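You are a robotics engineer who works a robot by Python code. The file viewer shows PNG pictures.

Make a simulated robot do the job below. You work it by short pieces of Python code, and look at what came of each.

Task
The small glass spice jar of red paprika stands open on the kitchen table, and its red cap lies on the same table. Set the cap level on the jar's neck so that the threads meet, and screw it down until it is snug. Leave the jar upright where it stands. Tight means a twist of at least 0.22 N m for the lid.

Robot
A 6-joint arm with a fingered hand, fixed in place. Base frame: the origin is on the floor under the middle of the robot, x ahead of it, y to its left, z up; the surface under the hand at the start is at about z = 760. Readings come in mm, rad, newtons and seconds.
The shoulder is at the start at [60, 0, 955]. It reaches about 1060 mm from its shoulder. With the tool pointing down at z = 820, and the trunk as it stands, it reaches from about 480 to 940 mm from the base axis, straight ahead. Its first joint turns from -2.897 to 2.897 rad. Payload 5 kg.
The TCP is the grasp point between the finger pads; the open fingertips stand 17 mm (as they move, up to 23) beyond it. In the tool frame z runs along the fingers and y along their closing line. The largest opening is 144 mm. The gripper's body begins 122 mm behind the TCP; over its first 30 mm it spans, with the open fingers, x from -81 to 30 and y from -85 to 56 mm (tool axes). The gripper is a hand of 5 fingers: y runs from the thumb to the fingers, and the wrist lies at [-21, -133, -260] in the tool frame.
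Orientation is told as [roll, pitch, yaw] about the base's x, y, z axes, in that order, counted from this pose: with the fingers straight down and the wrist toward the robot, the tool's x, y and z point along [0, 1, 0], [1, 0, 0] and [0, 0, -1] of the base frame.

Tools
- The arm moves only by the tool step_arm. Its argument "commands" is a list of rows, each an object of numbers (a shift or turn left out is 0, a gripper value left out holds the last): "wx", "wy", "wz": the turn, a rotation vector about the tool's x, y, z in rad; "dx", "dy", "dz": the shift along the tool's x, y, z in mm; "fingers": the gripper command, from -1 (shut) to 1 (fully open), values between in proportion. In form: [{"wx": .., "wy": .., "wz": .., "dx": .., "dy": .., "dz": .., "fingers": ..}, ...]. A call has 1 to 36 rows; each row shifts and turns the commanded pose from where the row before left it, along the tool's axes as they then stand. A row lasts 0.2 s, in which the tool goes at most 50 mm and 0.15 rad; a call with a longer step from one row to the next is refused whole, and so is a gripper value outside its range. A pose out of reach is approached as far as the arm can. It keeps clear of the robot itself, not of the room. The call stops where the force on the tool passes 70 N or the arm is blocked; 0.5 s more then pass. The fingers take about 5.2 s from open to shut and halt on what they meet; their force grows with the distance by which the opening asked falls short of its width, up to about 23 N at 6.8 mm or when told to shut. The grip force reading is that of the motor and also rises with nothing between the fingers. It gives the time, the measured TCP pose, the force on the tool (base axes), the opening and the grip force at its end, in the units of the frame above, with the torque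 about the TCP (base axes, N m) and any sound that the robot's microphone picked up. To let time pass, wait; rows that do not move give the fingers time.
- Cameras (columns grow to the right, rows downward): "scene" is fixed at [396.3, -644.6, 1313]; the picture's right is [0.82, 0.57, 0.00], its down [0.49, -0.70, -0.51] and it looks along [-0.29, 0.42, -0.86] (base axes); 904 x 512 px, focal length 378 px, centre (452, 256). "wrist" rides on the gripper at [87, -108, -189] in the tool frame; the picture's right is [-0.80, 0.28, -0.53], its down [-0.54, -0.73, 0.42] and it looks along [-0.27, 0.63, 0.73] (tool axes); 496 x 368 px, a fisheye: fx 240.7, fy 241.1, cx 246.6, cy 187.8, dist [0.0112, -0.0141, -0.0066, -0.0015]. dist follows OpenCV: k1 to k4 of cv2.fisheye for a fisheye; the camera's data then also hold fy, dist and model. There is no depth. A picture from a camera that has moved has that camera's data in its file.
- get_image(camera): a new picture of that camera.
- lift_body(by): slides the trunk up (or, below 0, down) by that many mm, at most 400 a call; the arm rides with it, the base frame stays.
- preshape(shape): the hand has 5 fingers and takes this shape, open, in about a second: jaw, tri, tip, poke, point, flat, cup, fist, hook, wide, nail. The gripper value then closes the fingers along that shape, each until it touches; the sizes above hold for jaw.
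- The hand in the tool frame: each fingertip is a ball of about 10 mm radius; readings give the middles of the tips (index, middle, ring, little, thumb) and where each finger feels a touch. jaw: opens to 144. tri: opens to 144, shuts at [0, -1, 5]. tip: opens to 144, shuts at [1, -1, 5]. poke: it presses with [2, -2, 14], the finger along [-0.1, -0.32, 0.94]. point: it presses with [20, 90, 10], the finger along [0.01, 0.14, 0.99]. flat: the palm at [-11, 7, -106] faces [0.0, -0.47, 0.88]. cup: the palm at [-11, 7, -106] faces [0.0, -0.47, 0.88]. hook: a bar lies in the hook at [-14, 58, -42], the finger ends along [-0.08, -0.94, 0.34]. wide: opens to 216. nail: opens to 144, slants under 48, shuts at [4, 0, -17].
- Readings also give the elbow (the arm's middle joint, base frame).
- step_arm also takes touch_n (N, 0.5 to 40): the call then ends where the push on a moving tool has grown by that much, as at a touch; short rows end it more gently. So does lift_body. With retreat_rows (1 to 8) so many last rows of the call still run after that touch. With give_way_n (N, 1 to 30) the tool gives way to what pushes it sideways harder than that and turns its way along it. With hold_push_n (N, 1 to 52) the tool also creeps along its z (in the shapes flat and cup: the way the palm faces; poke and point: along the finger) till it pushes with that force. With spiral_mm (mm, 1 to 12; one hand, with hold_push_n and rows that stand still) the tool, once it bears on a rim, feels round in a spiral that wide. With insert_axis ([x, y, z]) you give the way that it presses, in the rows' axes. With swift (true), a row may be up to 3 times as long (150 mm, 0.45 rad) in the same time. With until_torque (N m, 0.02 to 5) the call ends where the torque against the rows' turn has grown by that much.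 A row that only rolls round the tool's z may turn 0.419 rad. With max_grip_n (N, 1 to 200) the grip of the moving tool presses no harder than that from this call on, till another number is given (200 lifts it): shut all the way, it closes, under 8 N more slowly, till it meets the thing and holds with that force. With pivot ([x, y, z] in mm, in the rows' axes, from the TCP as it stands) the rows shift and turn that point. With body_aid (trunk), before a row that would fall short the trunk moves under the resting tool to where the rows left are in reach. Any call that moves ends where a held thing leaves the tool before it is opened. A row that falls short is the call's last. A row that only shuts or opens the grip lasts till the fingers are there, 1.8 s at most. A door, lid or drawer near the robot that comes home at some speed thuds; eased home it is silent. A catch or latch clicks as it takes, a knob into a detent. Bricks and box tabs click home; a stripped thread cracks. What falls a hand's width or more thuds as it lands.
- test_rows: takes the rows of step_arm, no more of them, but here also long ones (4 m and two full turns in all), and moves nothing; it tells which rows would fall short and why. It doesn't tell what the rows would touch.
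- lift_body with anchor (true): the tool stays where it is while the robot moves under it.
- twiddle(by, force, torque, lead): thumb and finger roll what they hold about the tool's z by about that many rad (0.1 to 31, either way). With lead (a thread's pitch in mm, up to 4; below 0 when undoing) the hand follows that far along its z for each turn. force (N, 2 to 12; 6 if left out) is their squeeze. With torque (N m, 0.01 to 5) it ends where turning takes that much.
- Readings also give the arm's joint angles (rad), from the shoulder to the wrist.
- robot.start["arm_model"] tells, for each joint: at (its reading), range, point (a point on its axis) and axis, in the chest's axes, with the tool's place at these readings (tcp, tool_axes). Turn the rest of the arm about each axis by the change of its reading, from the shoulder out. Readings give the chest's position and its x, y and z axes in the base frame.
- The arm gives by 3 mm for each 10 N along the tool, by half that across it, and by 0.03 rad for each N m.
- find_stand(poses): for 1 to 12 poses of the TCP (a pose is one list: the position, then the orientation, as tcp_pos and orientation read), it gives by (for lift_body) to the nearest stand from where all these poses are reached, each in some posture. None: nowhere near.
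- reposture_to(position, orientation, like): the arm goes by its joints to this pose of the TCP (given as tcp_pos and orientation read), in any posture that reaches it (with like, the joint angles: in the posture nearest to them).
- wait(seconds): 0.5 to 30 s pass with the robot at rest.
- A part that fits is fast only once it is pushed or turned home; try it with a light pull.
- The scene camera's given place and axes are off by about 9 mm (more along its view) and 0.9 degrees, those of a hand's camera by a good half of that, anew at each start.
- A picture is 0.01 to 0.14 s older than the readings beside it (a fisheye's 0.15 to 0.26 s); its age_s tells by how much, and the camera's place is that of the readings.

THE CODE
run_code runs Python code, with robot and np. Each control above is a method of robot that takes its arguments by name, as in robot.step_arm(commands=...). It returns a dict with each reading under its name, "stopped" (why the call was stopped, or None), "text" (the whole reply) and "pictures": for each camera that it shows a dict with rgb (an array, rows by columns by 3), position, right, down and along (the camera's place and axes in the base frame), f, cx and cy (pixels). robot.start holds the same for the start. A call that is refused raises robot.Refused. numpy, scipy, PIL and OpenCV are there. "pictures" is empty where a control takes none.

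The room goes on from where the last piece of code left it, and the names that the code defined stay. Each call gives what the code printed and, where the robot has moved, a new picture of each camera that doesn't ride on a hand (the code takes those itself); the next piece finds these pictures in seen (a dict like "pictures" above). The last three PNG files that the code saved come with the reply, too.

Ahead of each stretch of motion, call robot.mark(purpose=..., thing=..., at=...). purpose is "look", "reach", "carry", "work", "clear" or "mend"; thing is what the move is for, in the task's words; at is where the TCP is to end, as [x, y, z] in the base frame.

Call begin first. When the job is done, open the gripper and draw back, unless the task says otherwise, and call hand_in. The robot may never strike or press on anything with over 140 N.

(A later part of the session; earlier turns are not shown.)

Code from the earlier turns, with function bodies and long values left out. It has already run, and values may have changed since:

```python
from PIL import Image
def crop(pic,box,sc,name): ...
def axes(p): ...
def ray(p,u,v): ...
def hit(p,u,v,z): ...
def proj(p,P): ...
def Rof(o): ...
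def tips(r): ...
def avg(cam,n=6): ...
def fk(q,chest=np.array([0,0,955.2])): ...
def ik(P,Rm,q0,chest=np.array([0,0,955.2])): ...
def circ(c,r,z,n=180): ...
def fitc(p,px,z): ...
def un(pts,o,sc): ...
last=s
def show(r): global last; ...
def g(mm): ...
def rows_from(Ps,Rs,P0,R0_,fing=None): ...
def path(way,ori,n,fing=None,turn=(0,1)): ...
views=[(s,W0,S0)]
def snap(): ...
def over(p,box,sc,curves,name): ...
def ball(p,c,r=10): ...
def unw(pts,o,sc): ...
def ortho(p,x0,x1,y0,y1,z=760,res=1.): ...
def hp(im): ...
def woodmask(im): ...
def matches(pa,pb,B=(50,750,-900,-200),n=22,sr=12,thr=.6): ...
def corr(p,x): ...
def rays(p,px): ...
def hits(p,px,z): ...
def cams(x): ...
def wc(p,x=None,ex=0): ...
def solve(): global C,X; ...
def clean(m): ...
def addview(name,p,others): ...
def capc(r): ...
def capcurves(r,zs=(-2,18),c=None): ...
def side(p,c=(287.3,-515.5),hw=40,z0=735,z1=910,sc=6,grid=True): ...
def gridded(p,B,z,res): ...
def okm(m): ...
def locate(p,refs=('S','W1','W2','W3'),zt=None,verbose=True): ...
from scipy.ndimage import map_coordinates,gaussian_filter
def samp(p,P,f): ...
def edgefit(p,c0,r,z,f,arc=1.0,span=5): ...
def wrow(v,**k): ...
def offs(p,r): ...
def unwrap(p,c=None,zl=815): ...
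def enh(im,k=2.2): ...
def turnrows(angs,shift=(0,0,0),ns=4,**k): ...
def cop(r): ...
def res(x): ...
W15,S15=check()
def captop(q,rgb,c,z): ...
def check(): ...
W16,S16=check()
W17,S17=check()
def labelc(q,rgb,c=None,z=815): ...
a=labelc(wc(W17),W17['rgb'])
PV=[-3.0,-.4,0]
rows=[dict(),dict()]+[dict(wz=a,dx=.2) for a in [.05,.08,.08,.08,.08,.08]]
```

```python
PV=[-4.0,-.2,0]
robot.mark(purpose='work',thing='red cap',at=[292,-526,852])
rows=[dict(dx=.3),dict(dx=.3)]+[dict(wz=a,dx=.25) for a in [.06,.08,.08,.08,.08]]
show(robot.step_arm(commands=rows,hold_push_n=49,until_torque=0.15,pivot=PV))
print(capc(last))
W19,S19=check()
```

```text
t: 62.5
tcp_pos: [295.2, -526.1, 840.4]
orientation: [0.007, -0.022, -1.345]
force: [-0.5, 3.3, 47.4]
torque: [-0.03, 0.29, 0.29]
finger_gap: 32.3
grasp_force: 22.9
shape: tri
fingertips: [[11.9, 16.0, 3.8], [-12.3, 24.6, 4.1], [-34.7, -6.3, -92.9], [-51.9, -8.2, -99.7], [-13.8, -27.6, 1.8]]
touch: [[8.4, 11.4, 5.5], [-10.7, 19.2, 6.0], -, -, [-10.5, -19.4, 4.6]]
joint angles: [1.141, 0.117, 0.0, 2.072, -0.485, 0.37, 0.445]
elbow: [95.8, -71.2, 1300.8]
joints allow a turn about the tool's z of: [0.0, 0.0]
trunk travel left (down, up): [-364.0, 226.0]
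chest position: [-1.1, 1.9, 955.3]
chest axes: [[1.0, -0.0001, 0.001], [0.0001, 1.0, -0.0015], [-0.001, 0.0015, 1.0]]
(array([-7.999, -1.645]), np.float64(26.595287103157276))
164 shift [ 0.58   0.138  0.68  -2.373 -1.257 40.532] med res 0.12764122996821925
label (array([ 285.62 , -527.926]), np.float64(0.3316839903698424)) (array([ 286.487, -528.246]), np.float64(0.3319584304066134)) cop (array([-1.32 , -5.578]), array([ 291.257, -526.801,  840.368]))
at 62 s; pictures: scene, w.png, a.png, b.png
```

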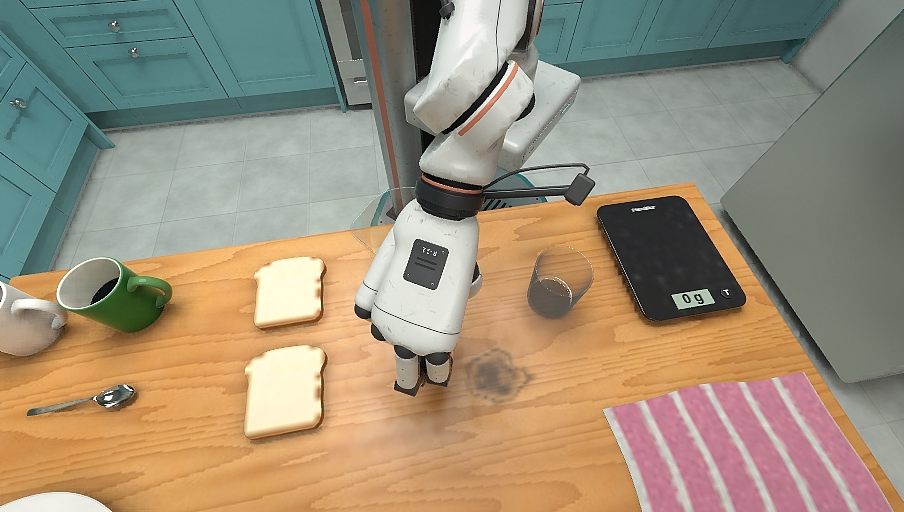

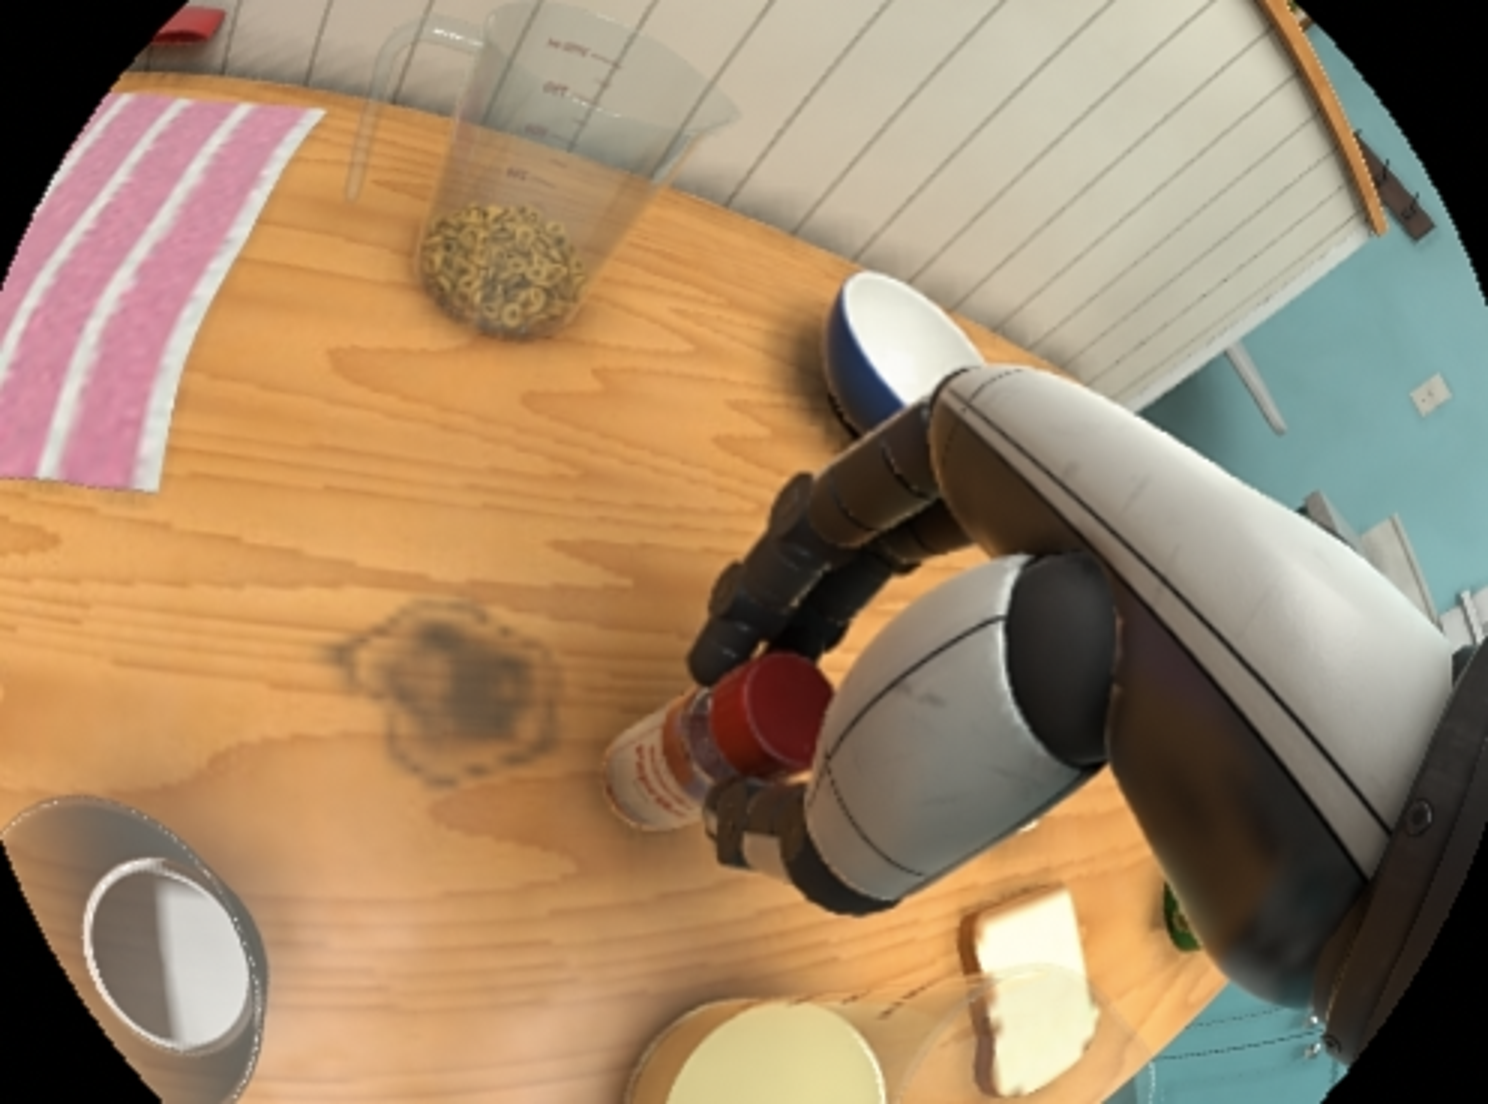

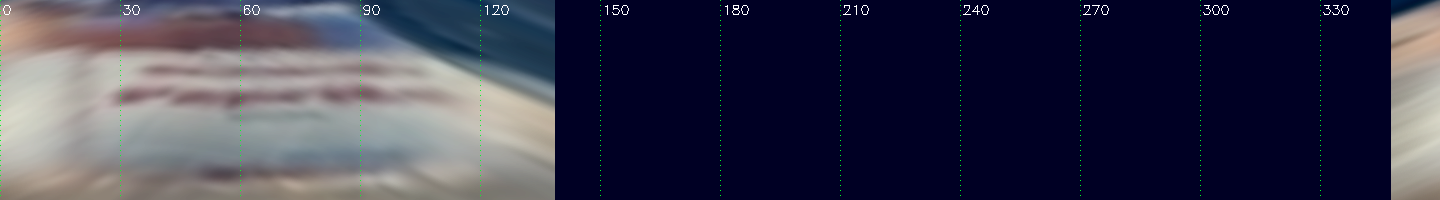

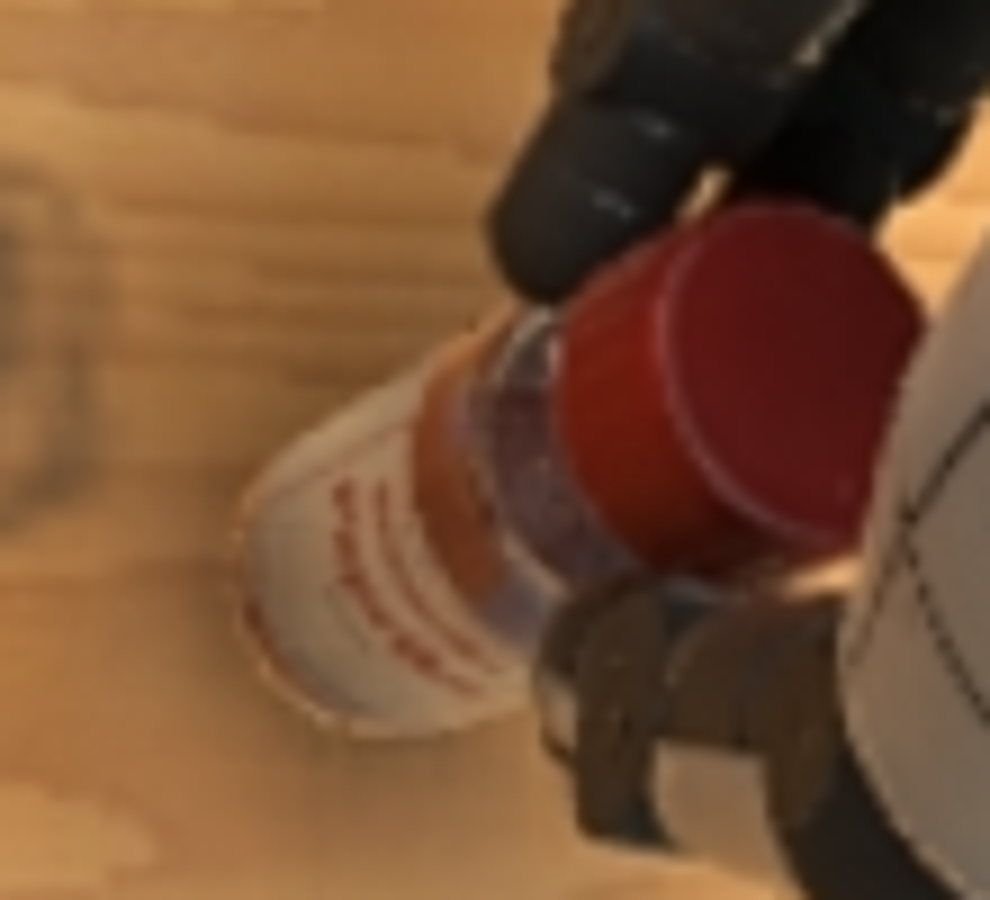

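```python
PV=[-7.0,-1.5,0]
robot.mark(purpose='mend',thing='spice jar',at=[293,-523,843])
show(robot.step_arm(commands=[dict(wz=-a,dz=d) for a,d in [(.04,-4),(.08,-4),(.1,-3),(.1,0),(.1,0),(.08,0),(.04,0)]],hold_push_n=3,pivot=PV))
print(capc(last))
W20,S20=check()
```

```text
t: 64.2
tcp_pos: [290.5, -518.1, 843.4]
orientation: [-0.001, -0.009, -0.82]
force: [1.3, -1.6, 3.2]
torque: [-0.09, -0.13, -0.02]
finger_gap: 29.0
grasp_force: 23.5
shape: tri
fingertips: [[11.4, 19.6, 5.4], [-13.0, 25.0, 4.2], [-34.7, -6.3, -92.9], [-51.9, -8.2, -99.7], [-5.8, -26.3, 3.9]]
touch: [[8.3, 13.9, 6.3], [-10.6, 19.4, 7.6], -, -, [-6.9, -18.4, 4.1]]
joint angles: [1.293, 0.14, 0.0, 2.023, 0.524, 0.539, -1.131]
elbow: [85.8, -85.5, 1299.9]
joints allow a turn about the tool's z of: [0.0, -1.745]
trunk travel left (down, up): [-364.0, 226.0]
chest position: [0.3, -0.5, 954.4]
chest axes: [[1.0, 0.0, 0.0001], [0.0, 1.0, 0.0008], [-0.0001, -0.0008, 1.0]]
(array([-5.766, -0.14 ]), np.float64(26.16002476659382))
125 shift [  0.466  -1.206   0.212   5.464   0.776 -36.804] med res 0.12317122672624237
label (array([ 286.767, -523.755]), np.float64(0.38858472799005)) (array([ 286.958, -524.817]), np.float64(0.3861012167663648)) cop (array([12.601, 17.604]), array([ 284.359, -521.779,  843.393]))
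at 64 s; pictures: scene, w.png, a.png, b.png
```

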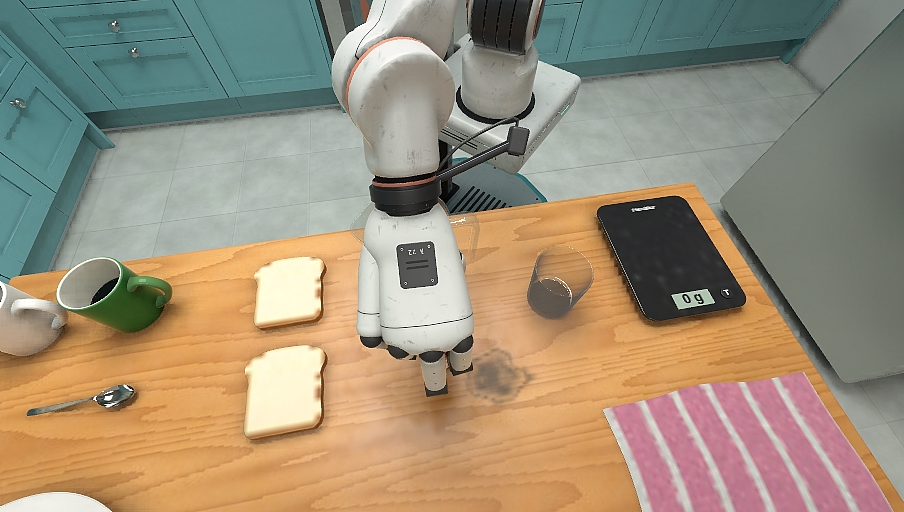

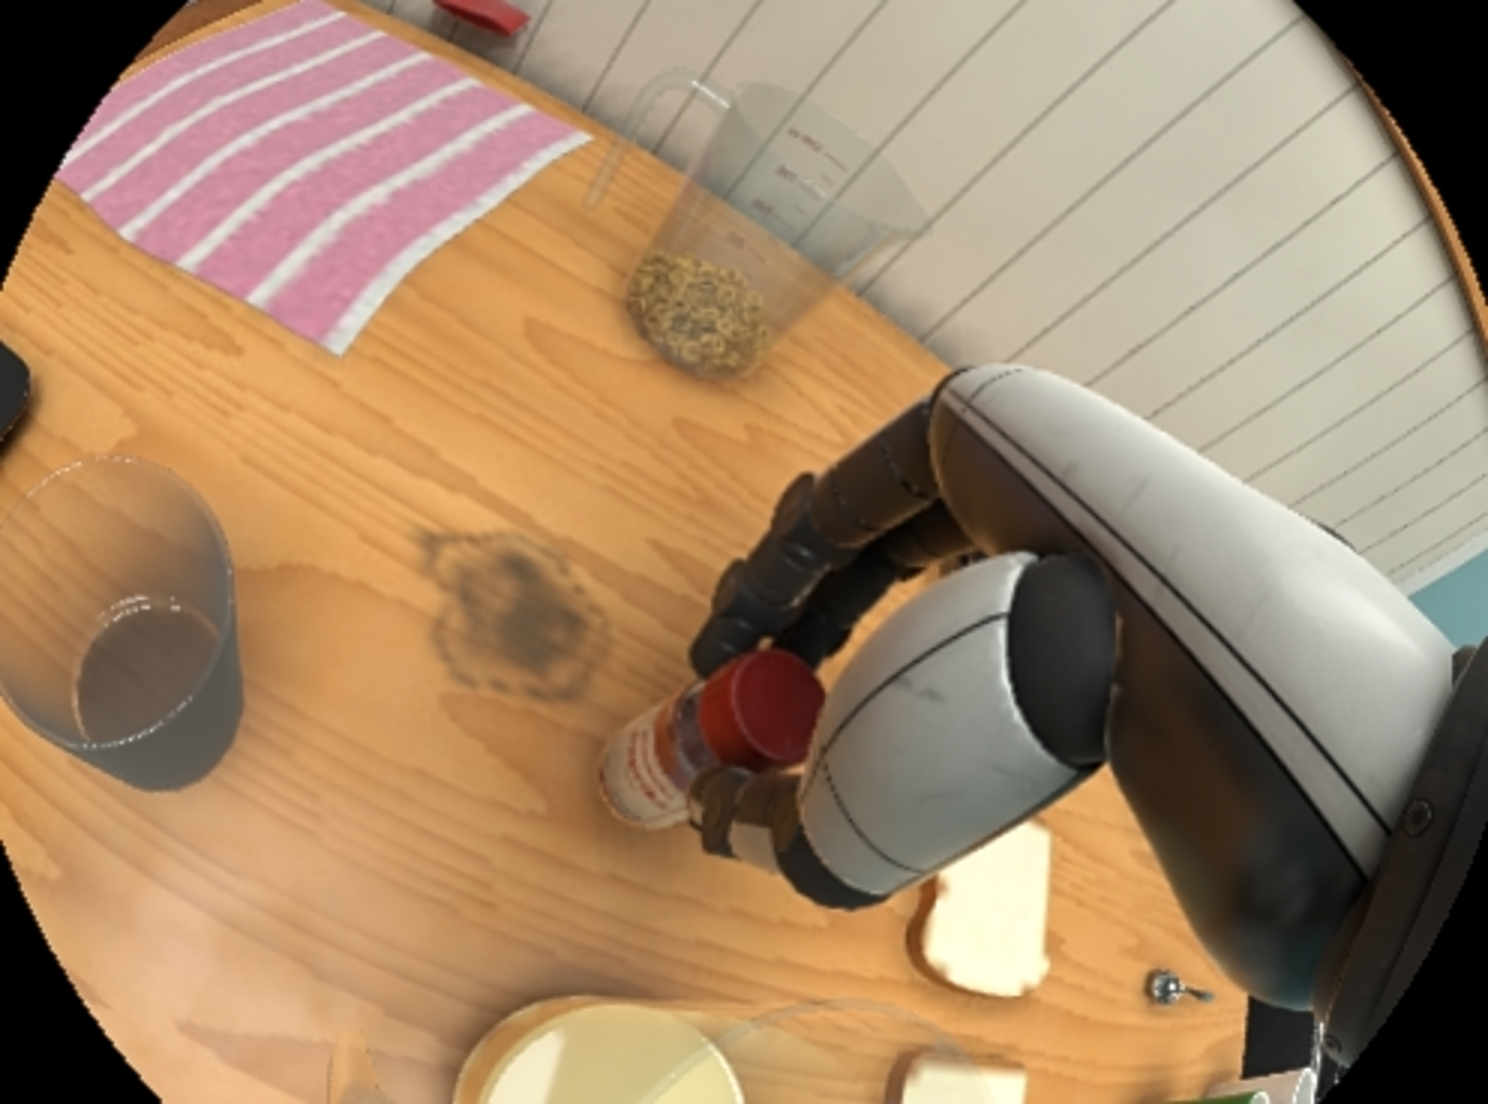

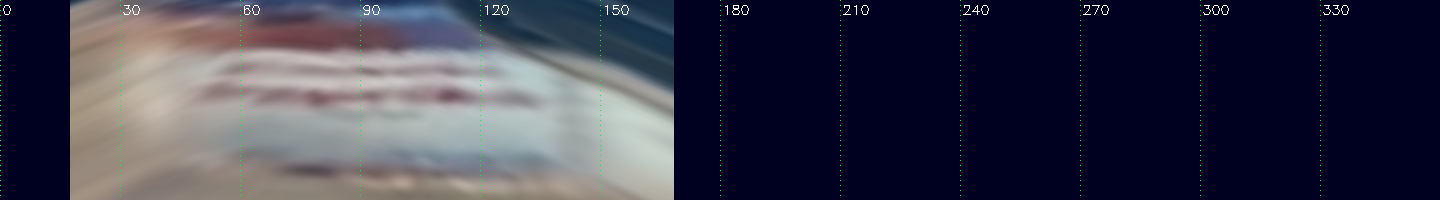

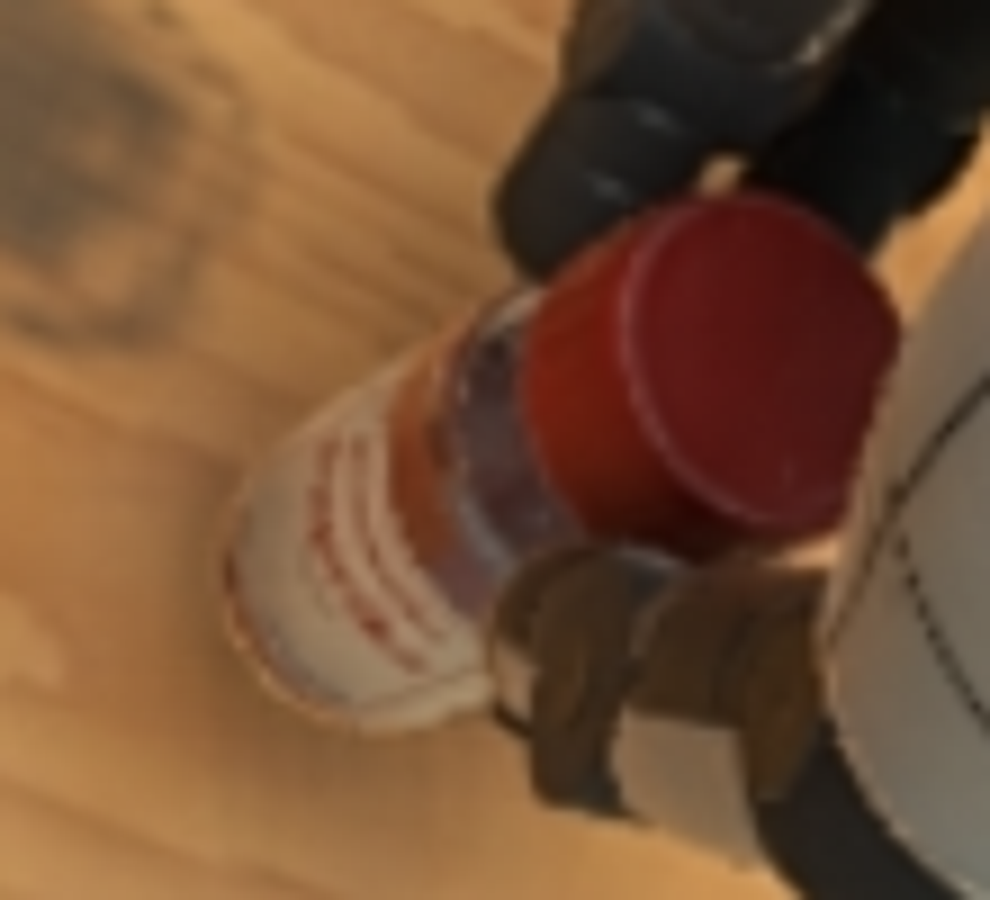

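```python
PV=[-5.8,-.2,0]
robot.mark(purpose='mend',thing='spice jar',at=[284,-515,843])
show(robot.step_arm(commands=turnrows([-a for a in [.06]+[.125]*11+[.05,.02]],(2,1,0),ns=10)+[dict(),dict()],hold_push_n=3,pivot=PV))
print(capc(last))
W21,S21=check()
Image.fromarray(np.hstack([side(p,c=c,z0=660,z1=915,sc=5) for p,c in ((W15,(289.2,-521.5)),(W21,labelc(wc(W21),W21['rgb'])[0]))])).save('b.png')
```

```text
t: 67.5
tcp_pos: [285.5, -516.0, 843.6]
orientation: [-0.006, -0.003, 0.689]
force: [1.3, -0.2, 3.5]
mean force: [1.16, -0.05, 3.06]
torque: [0.02, -0.13, -0.03]
finger_gap: 27.9
grasp_force: 23.2
shape: tri
fingertips: [[12.2, 18.5, 3.6], [-11.8, 25.6, 6.2], [-34.7, -6.3, -92.9], [-51.9, -8.2, -99.7], [-8.7, -24.8, 3.0]]
touch: [[7.6, 12.9, 5.0], [-10.2, 19.0, 8.4], -, -, [-8.5, -17.7, 5.9]]
joint angles: [1.358, 0.611, 0.0, 1.344, -0.012, 1.845, -2.758]
elbow: [109.2, -233.0, 1220.6]
joints allow a turn about the tool's z of: [1.571, -0.175]
trunk travel left (down, up): [-364.0, 226.0]
chest position: [0.5, -0.9, 954.5]
chest axes: [[1.0, 0.0, -0.0001], [0.0, 1.0, 0.0013], [0.0001, -0.0013, 1.0]]
(array([-6.13 ,  0.653]), np.float64(25.582857598320636))
37 shift [-0.591 -0.899  0.497  0.429  0.511  1.052] med res 0.1121659708057905
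label (array([ 290.848, -521.661]), np.float64(0.1990293982970224)) (array([ 290.511, -522.552]), np.float64(0.195890724275673)) cop (array([ 6.994, 12.517]), array([ 289.033, -520.604,  843.634]))
at 68 s; pictures: scene, w.png, a.png, b.png
```

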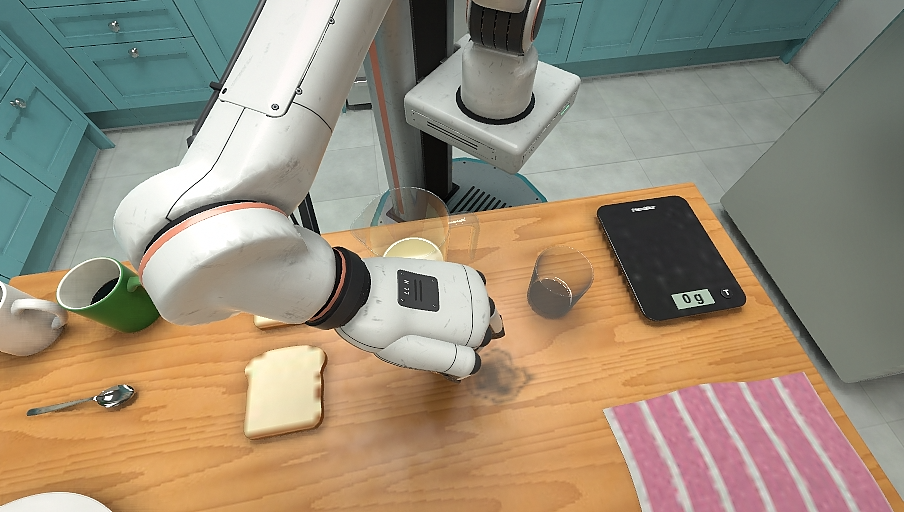

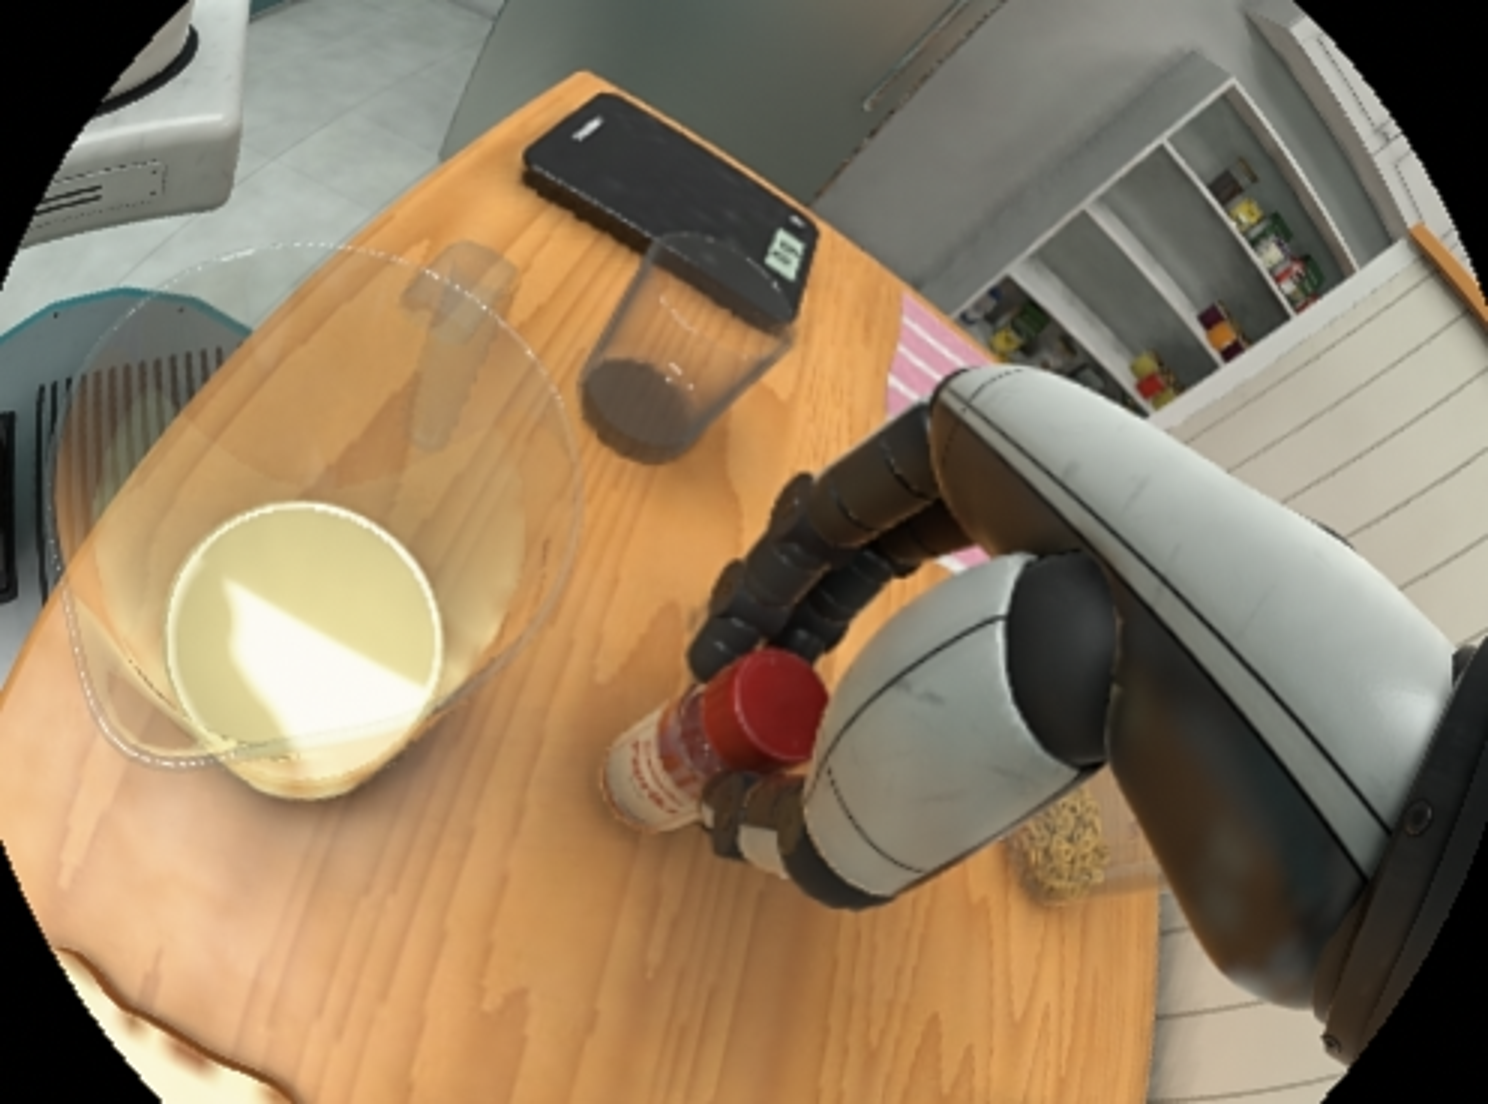

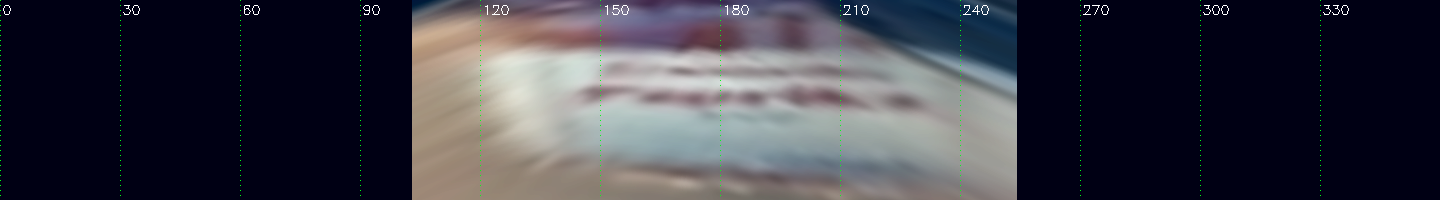

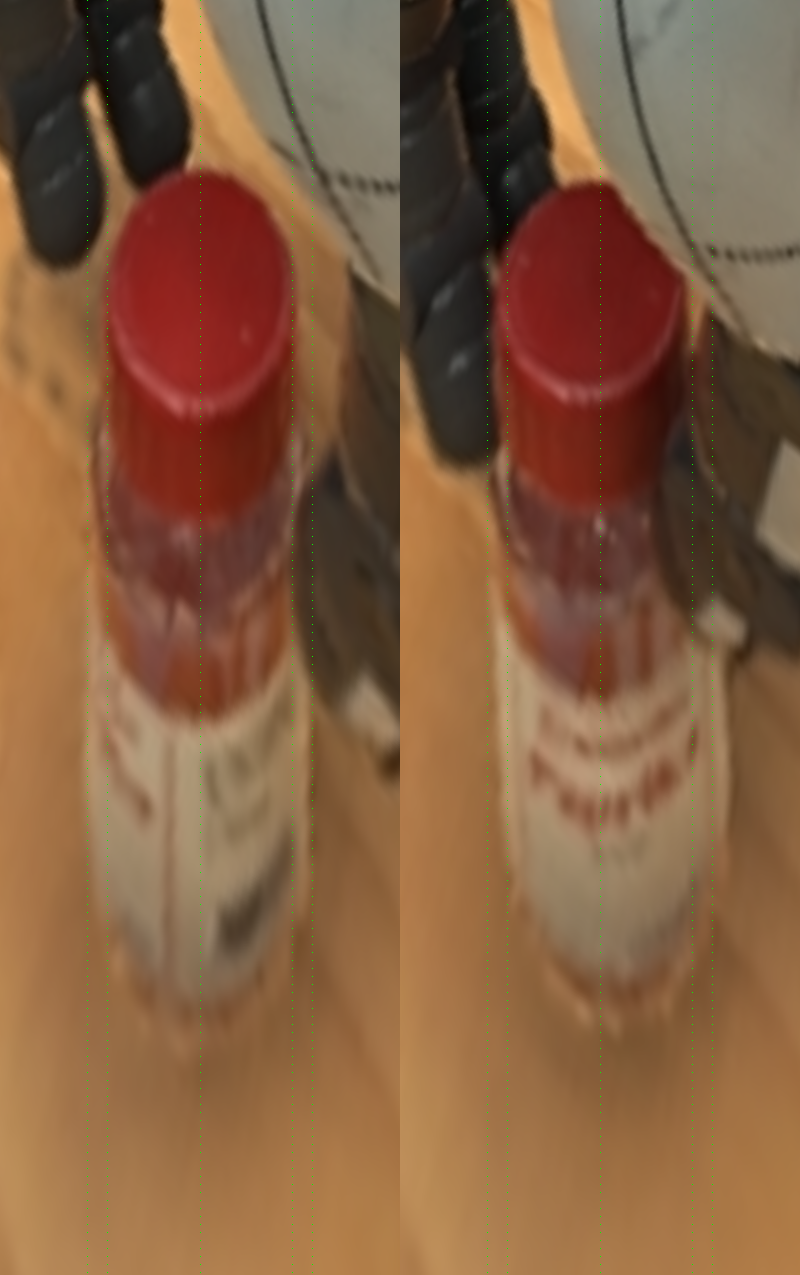

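```python
robot.mark(purpose='mend',thing='red cap',at=[289.5,-524.5,868])
D=np.array([4,-8.3,25.5])
rows=[wrow([.5,-1.5,.5],fingers=g(48)),dict(fingers=g(48)),dict(),dict(),dict()]+[wrow((D-[.5,-1.5,.5])*f) for f in (.15,.3,.3,.18,.07)]+[dict(),dict()]
show(robot.step_arm(commands=rows))
PV=[-.5,.8,0]
W22,S22=check()
for n in (8,16,len(views)-1):
    r,w,_=views[n];q=wc(w);R=Rof(r['orientation'])
    hand=w['position']-R@np.array([86.5,-108.3,-189.5]);ex=hand+R@np.array([-1.1,.8,-2])
    c,e=labelc(q,w['rgb'],ex[:2])
    print(n,'hand',hand,'tcp',r['tcp_pos'],'label',c,'label-ex',c-ex[:2],[(dz,captop(q,w['rgb'],ex[:2],ex[2]+dz)[0]-ex[:2]) for dz in ((0,) if n<17 else (-6,-8,-10))])
over(wc(W22),(175,185,285,300),8,[ball(W22,c) for c in tips(last)[[0,1,4]]]+capcurves(last,zs=(7,26.5),c=[-.4,1]),'b.png')
```

```text
t: 70.0
tcp_pos: [287.6, -524.3, 867.0]
orientation: [-0.004, -0.001, 0.688]
force: [0.6, 1.1, -0.6]
mean force: [-0.16, 0.14, -0.36]
torque: [0.03, 0.01, 0.01]
finger_gap: 48.9
grasp_force: 0.1
shape: tri
fingertips: [[11.7, 34.5, 4.5], [-12.2, 34.5, 6.9], [-34.8, -9.9, -79.2], [-51.2, -12.1, -88.1], [0.0, -34.8, 3.6]]
joint angles: [1.353, 0.621, 0.0, 1.267, -0.054, 1.922, -2.754]
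elbow: [112.0, -234.1, 1219.4]
joints allow a turn about the tool's z of: [1.571, -0.175]
trunk travel left (down, up): [-364.0, 226.0]
chest position: [0.5, -1.0, 954.5]
chest axes: [[1.0, 0.0, -0.0001], [0.0, 1.0, 0.0014], [0.0001, -0.0014, 1.0]]
52 shift [-0.082 -2.396  1.127 -2.153  1.661  0.222] med res 0.10311503984610228
label (array([ 289.322, -523.109]), np.float64(0.24525174725868812)) (array([ 289.725, -525.568]), np.float64(0.25386991852136026)) cop (array([-21.024, -41.572]), array([ 288.536, -524.178,  867.003]))
8 hand [ 286.643 -517.995  865.431] tcp [287.2, -519.3, 865.7] label [ 290.19  -519.793] label-ex [ 2.229 -1.462] [(0, array([0.09 , 0.534]))]
16 hand [ 285.006 -521.54   859.799] tcp [285.6, -521.9, 861.1] label [ 289.178 -521.461] label-ex [2.856 0.396] [(0, array([0.726, 0.366]))]
23 hand [ 287.618 -523.318  866.056] tcp [287.6, -524.3, 867.0] label [ 289.325 -523.106] label-ex [0.398 0.549] [(-6, array([-2.356,  0.365])), (-8, array([-0.692,  0.387])), (-10, array([0.97 , 0.428]))]
at 70 s; pictures: scene, w.png, a.png, b.png
```

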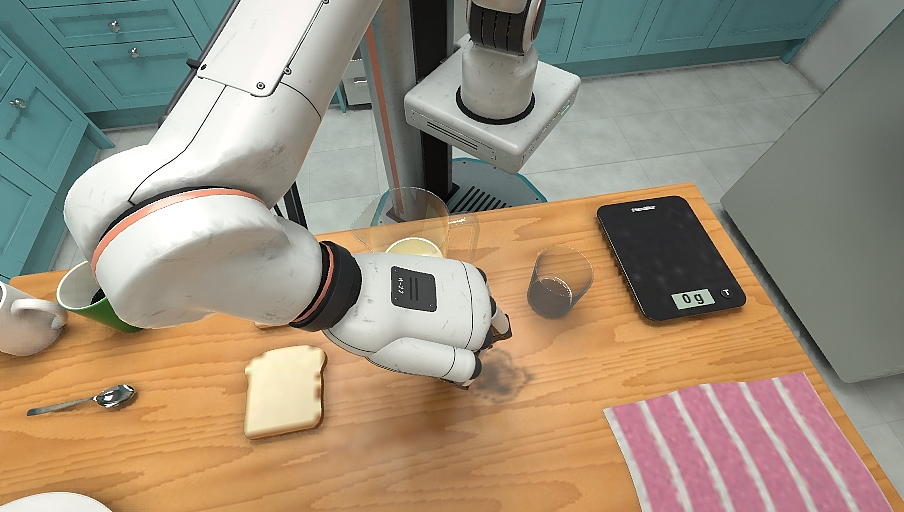

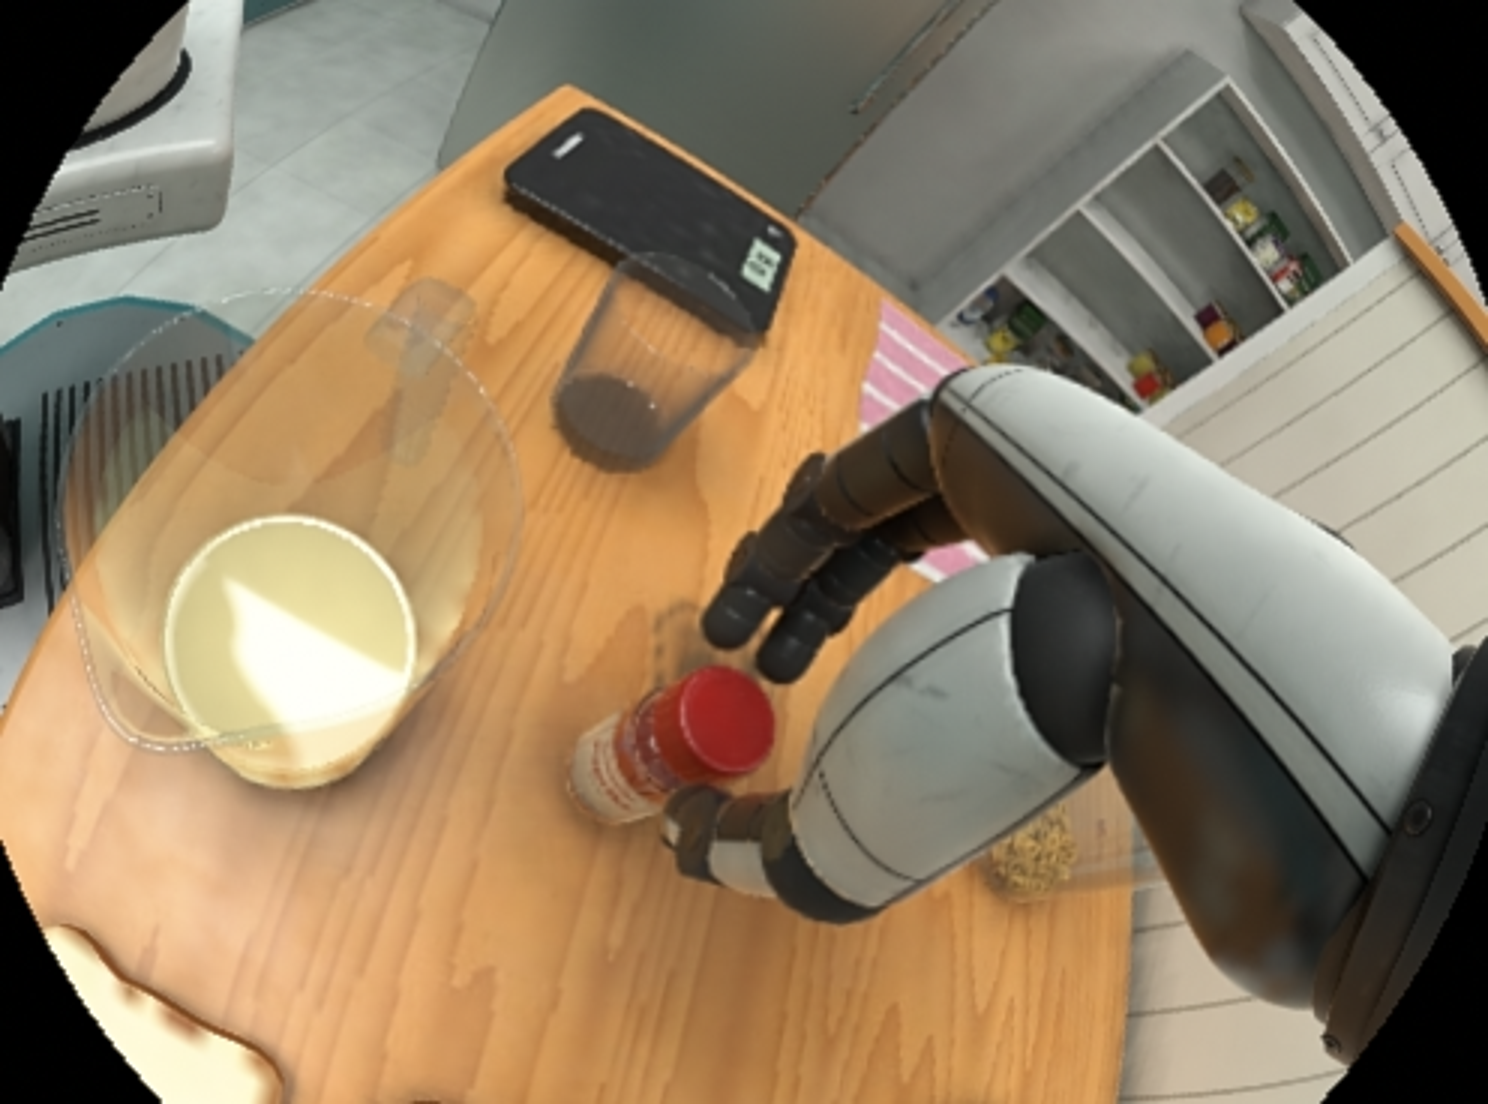

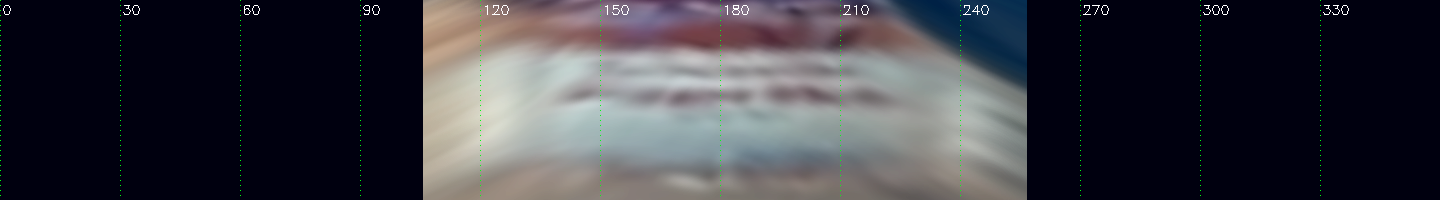

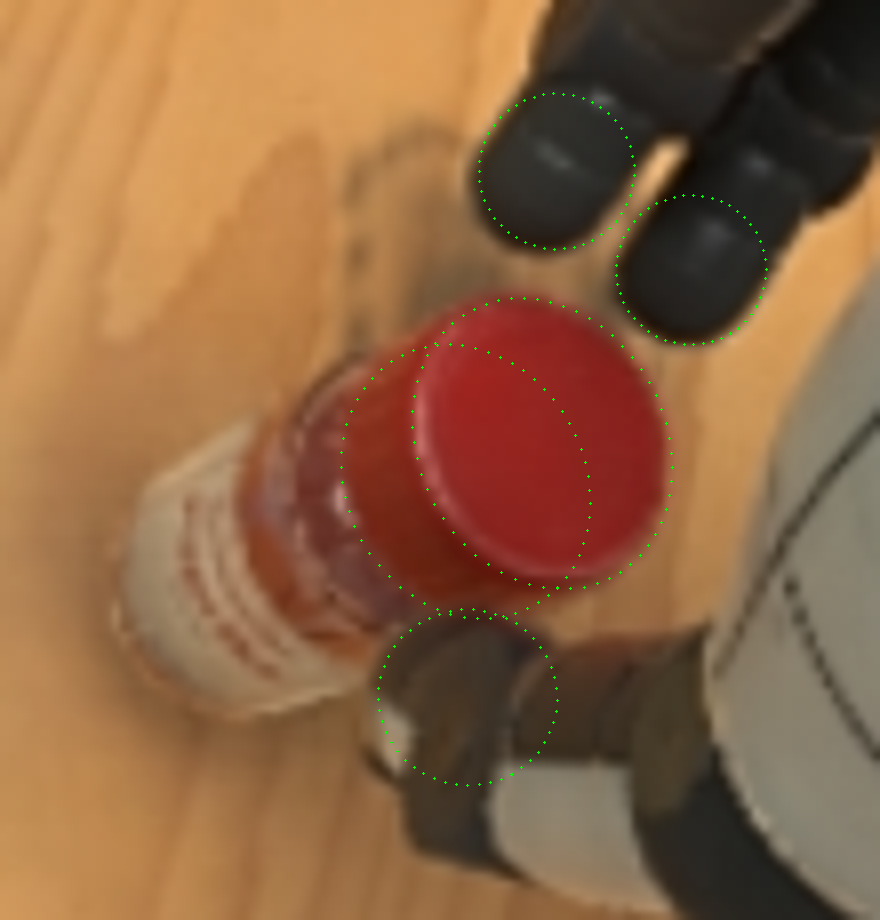

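```python
robot.mark(purpose='work',thing='red cap',at=[286.6,-524.6,869])
show(robot.step_arm(commands=[wrow([-1,-.3,2.7]),dict(fingers=-1)]+[dict()]*3))
print(capc(last));print(np.array([t for t in last['touch'] if t is not None and t!='-'],float)-np.array(last['fingertips'])[[0,1,4]] if 'touch' in last and not isinstance(last['touch'],str) else last.get('touch'))
W23,S23=check()
```

```text
t: 72.2
tcp_pos: [286.3, -525.5, 869.8]
orientation: [-0.002, 0.004, 0.688]
force: [0.2, 0.1, 1.8]
mean force: [0.1, -0.01, 1.49]
torque: [-0.05, 0.09, 0.0]
finger_gap: 31.1
grasp_force: 16.5
shape: tri
fingertips: [[13.5, 23.8, 5.2], [-12.7, 23.8, 5.9], [-35.3, -9.1, -89.1], [-52.1, -9.1, -98.0], [-0.1, -28.0, 4.8]]
touch: [[8.6, 17.0, 6.8], [-10.2, 16.7, 6.5], -, -, [-1.2, -20.6, 7.8]]
joint angles: [1.354, 0.618, 0.0, 1.265, -0.059, 1.927, -2.754]
elbow: [112.3, -230.8, 1219.1]
joints allow a turn about the tool's z of: [1.571, -0.175]
trunk travel left (down, up): [-364.0, 226.0]
chest position: [0.4, -1.0, 954.5]
chest axes: [[1.0, 0.0, 0.0], [0.0, 1.0, 0.0013], [0.0, -0.0013, 1.0]]
(array([ 0.4  , -0.446]), np.float64(27.558590218183014))
[[-4.9 -6.8  1.6]
 [ 2.5 -7.1  0.6]
 [-1.1  7.4  3. ]]
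45 shift [-0.461 -1.476  0.396  0.37  -0.32  -0.828] med res 0.09939608933072462
label (array([ 288.931, -525.123]), np.float64(0.15284847881485217)) (array([ 288.748, -526.751]), np.float64(0.18023404633989867)) cop (array([-68.754, -32.937]), array([ 287.236, -525.378,  869.798]))
at 72 s; pictures: scene, w.png, a.png, b.png
```

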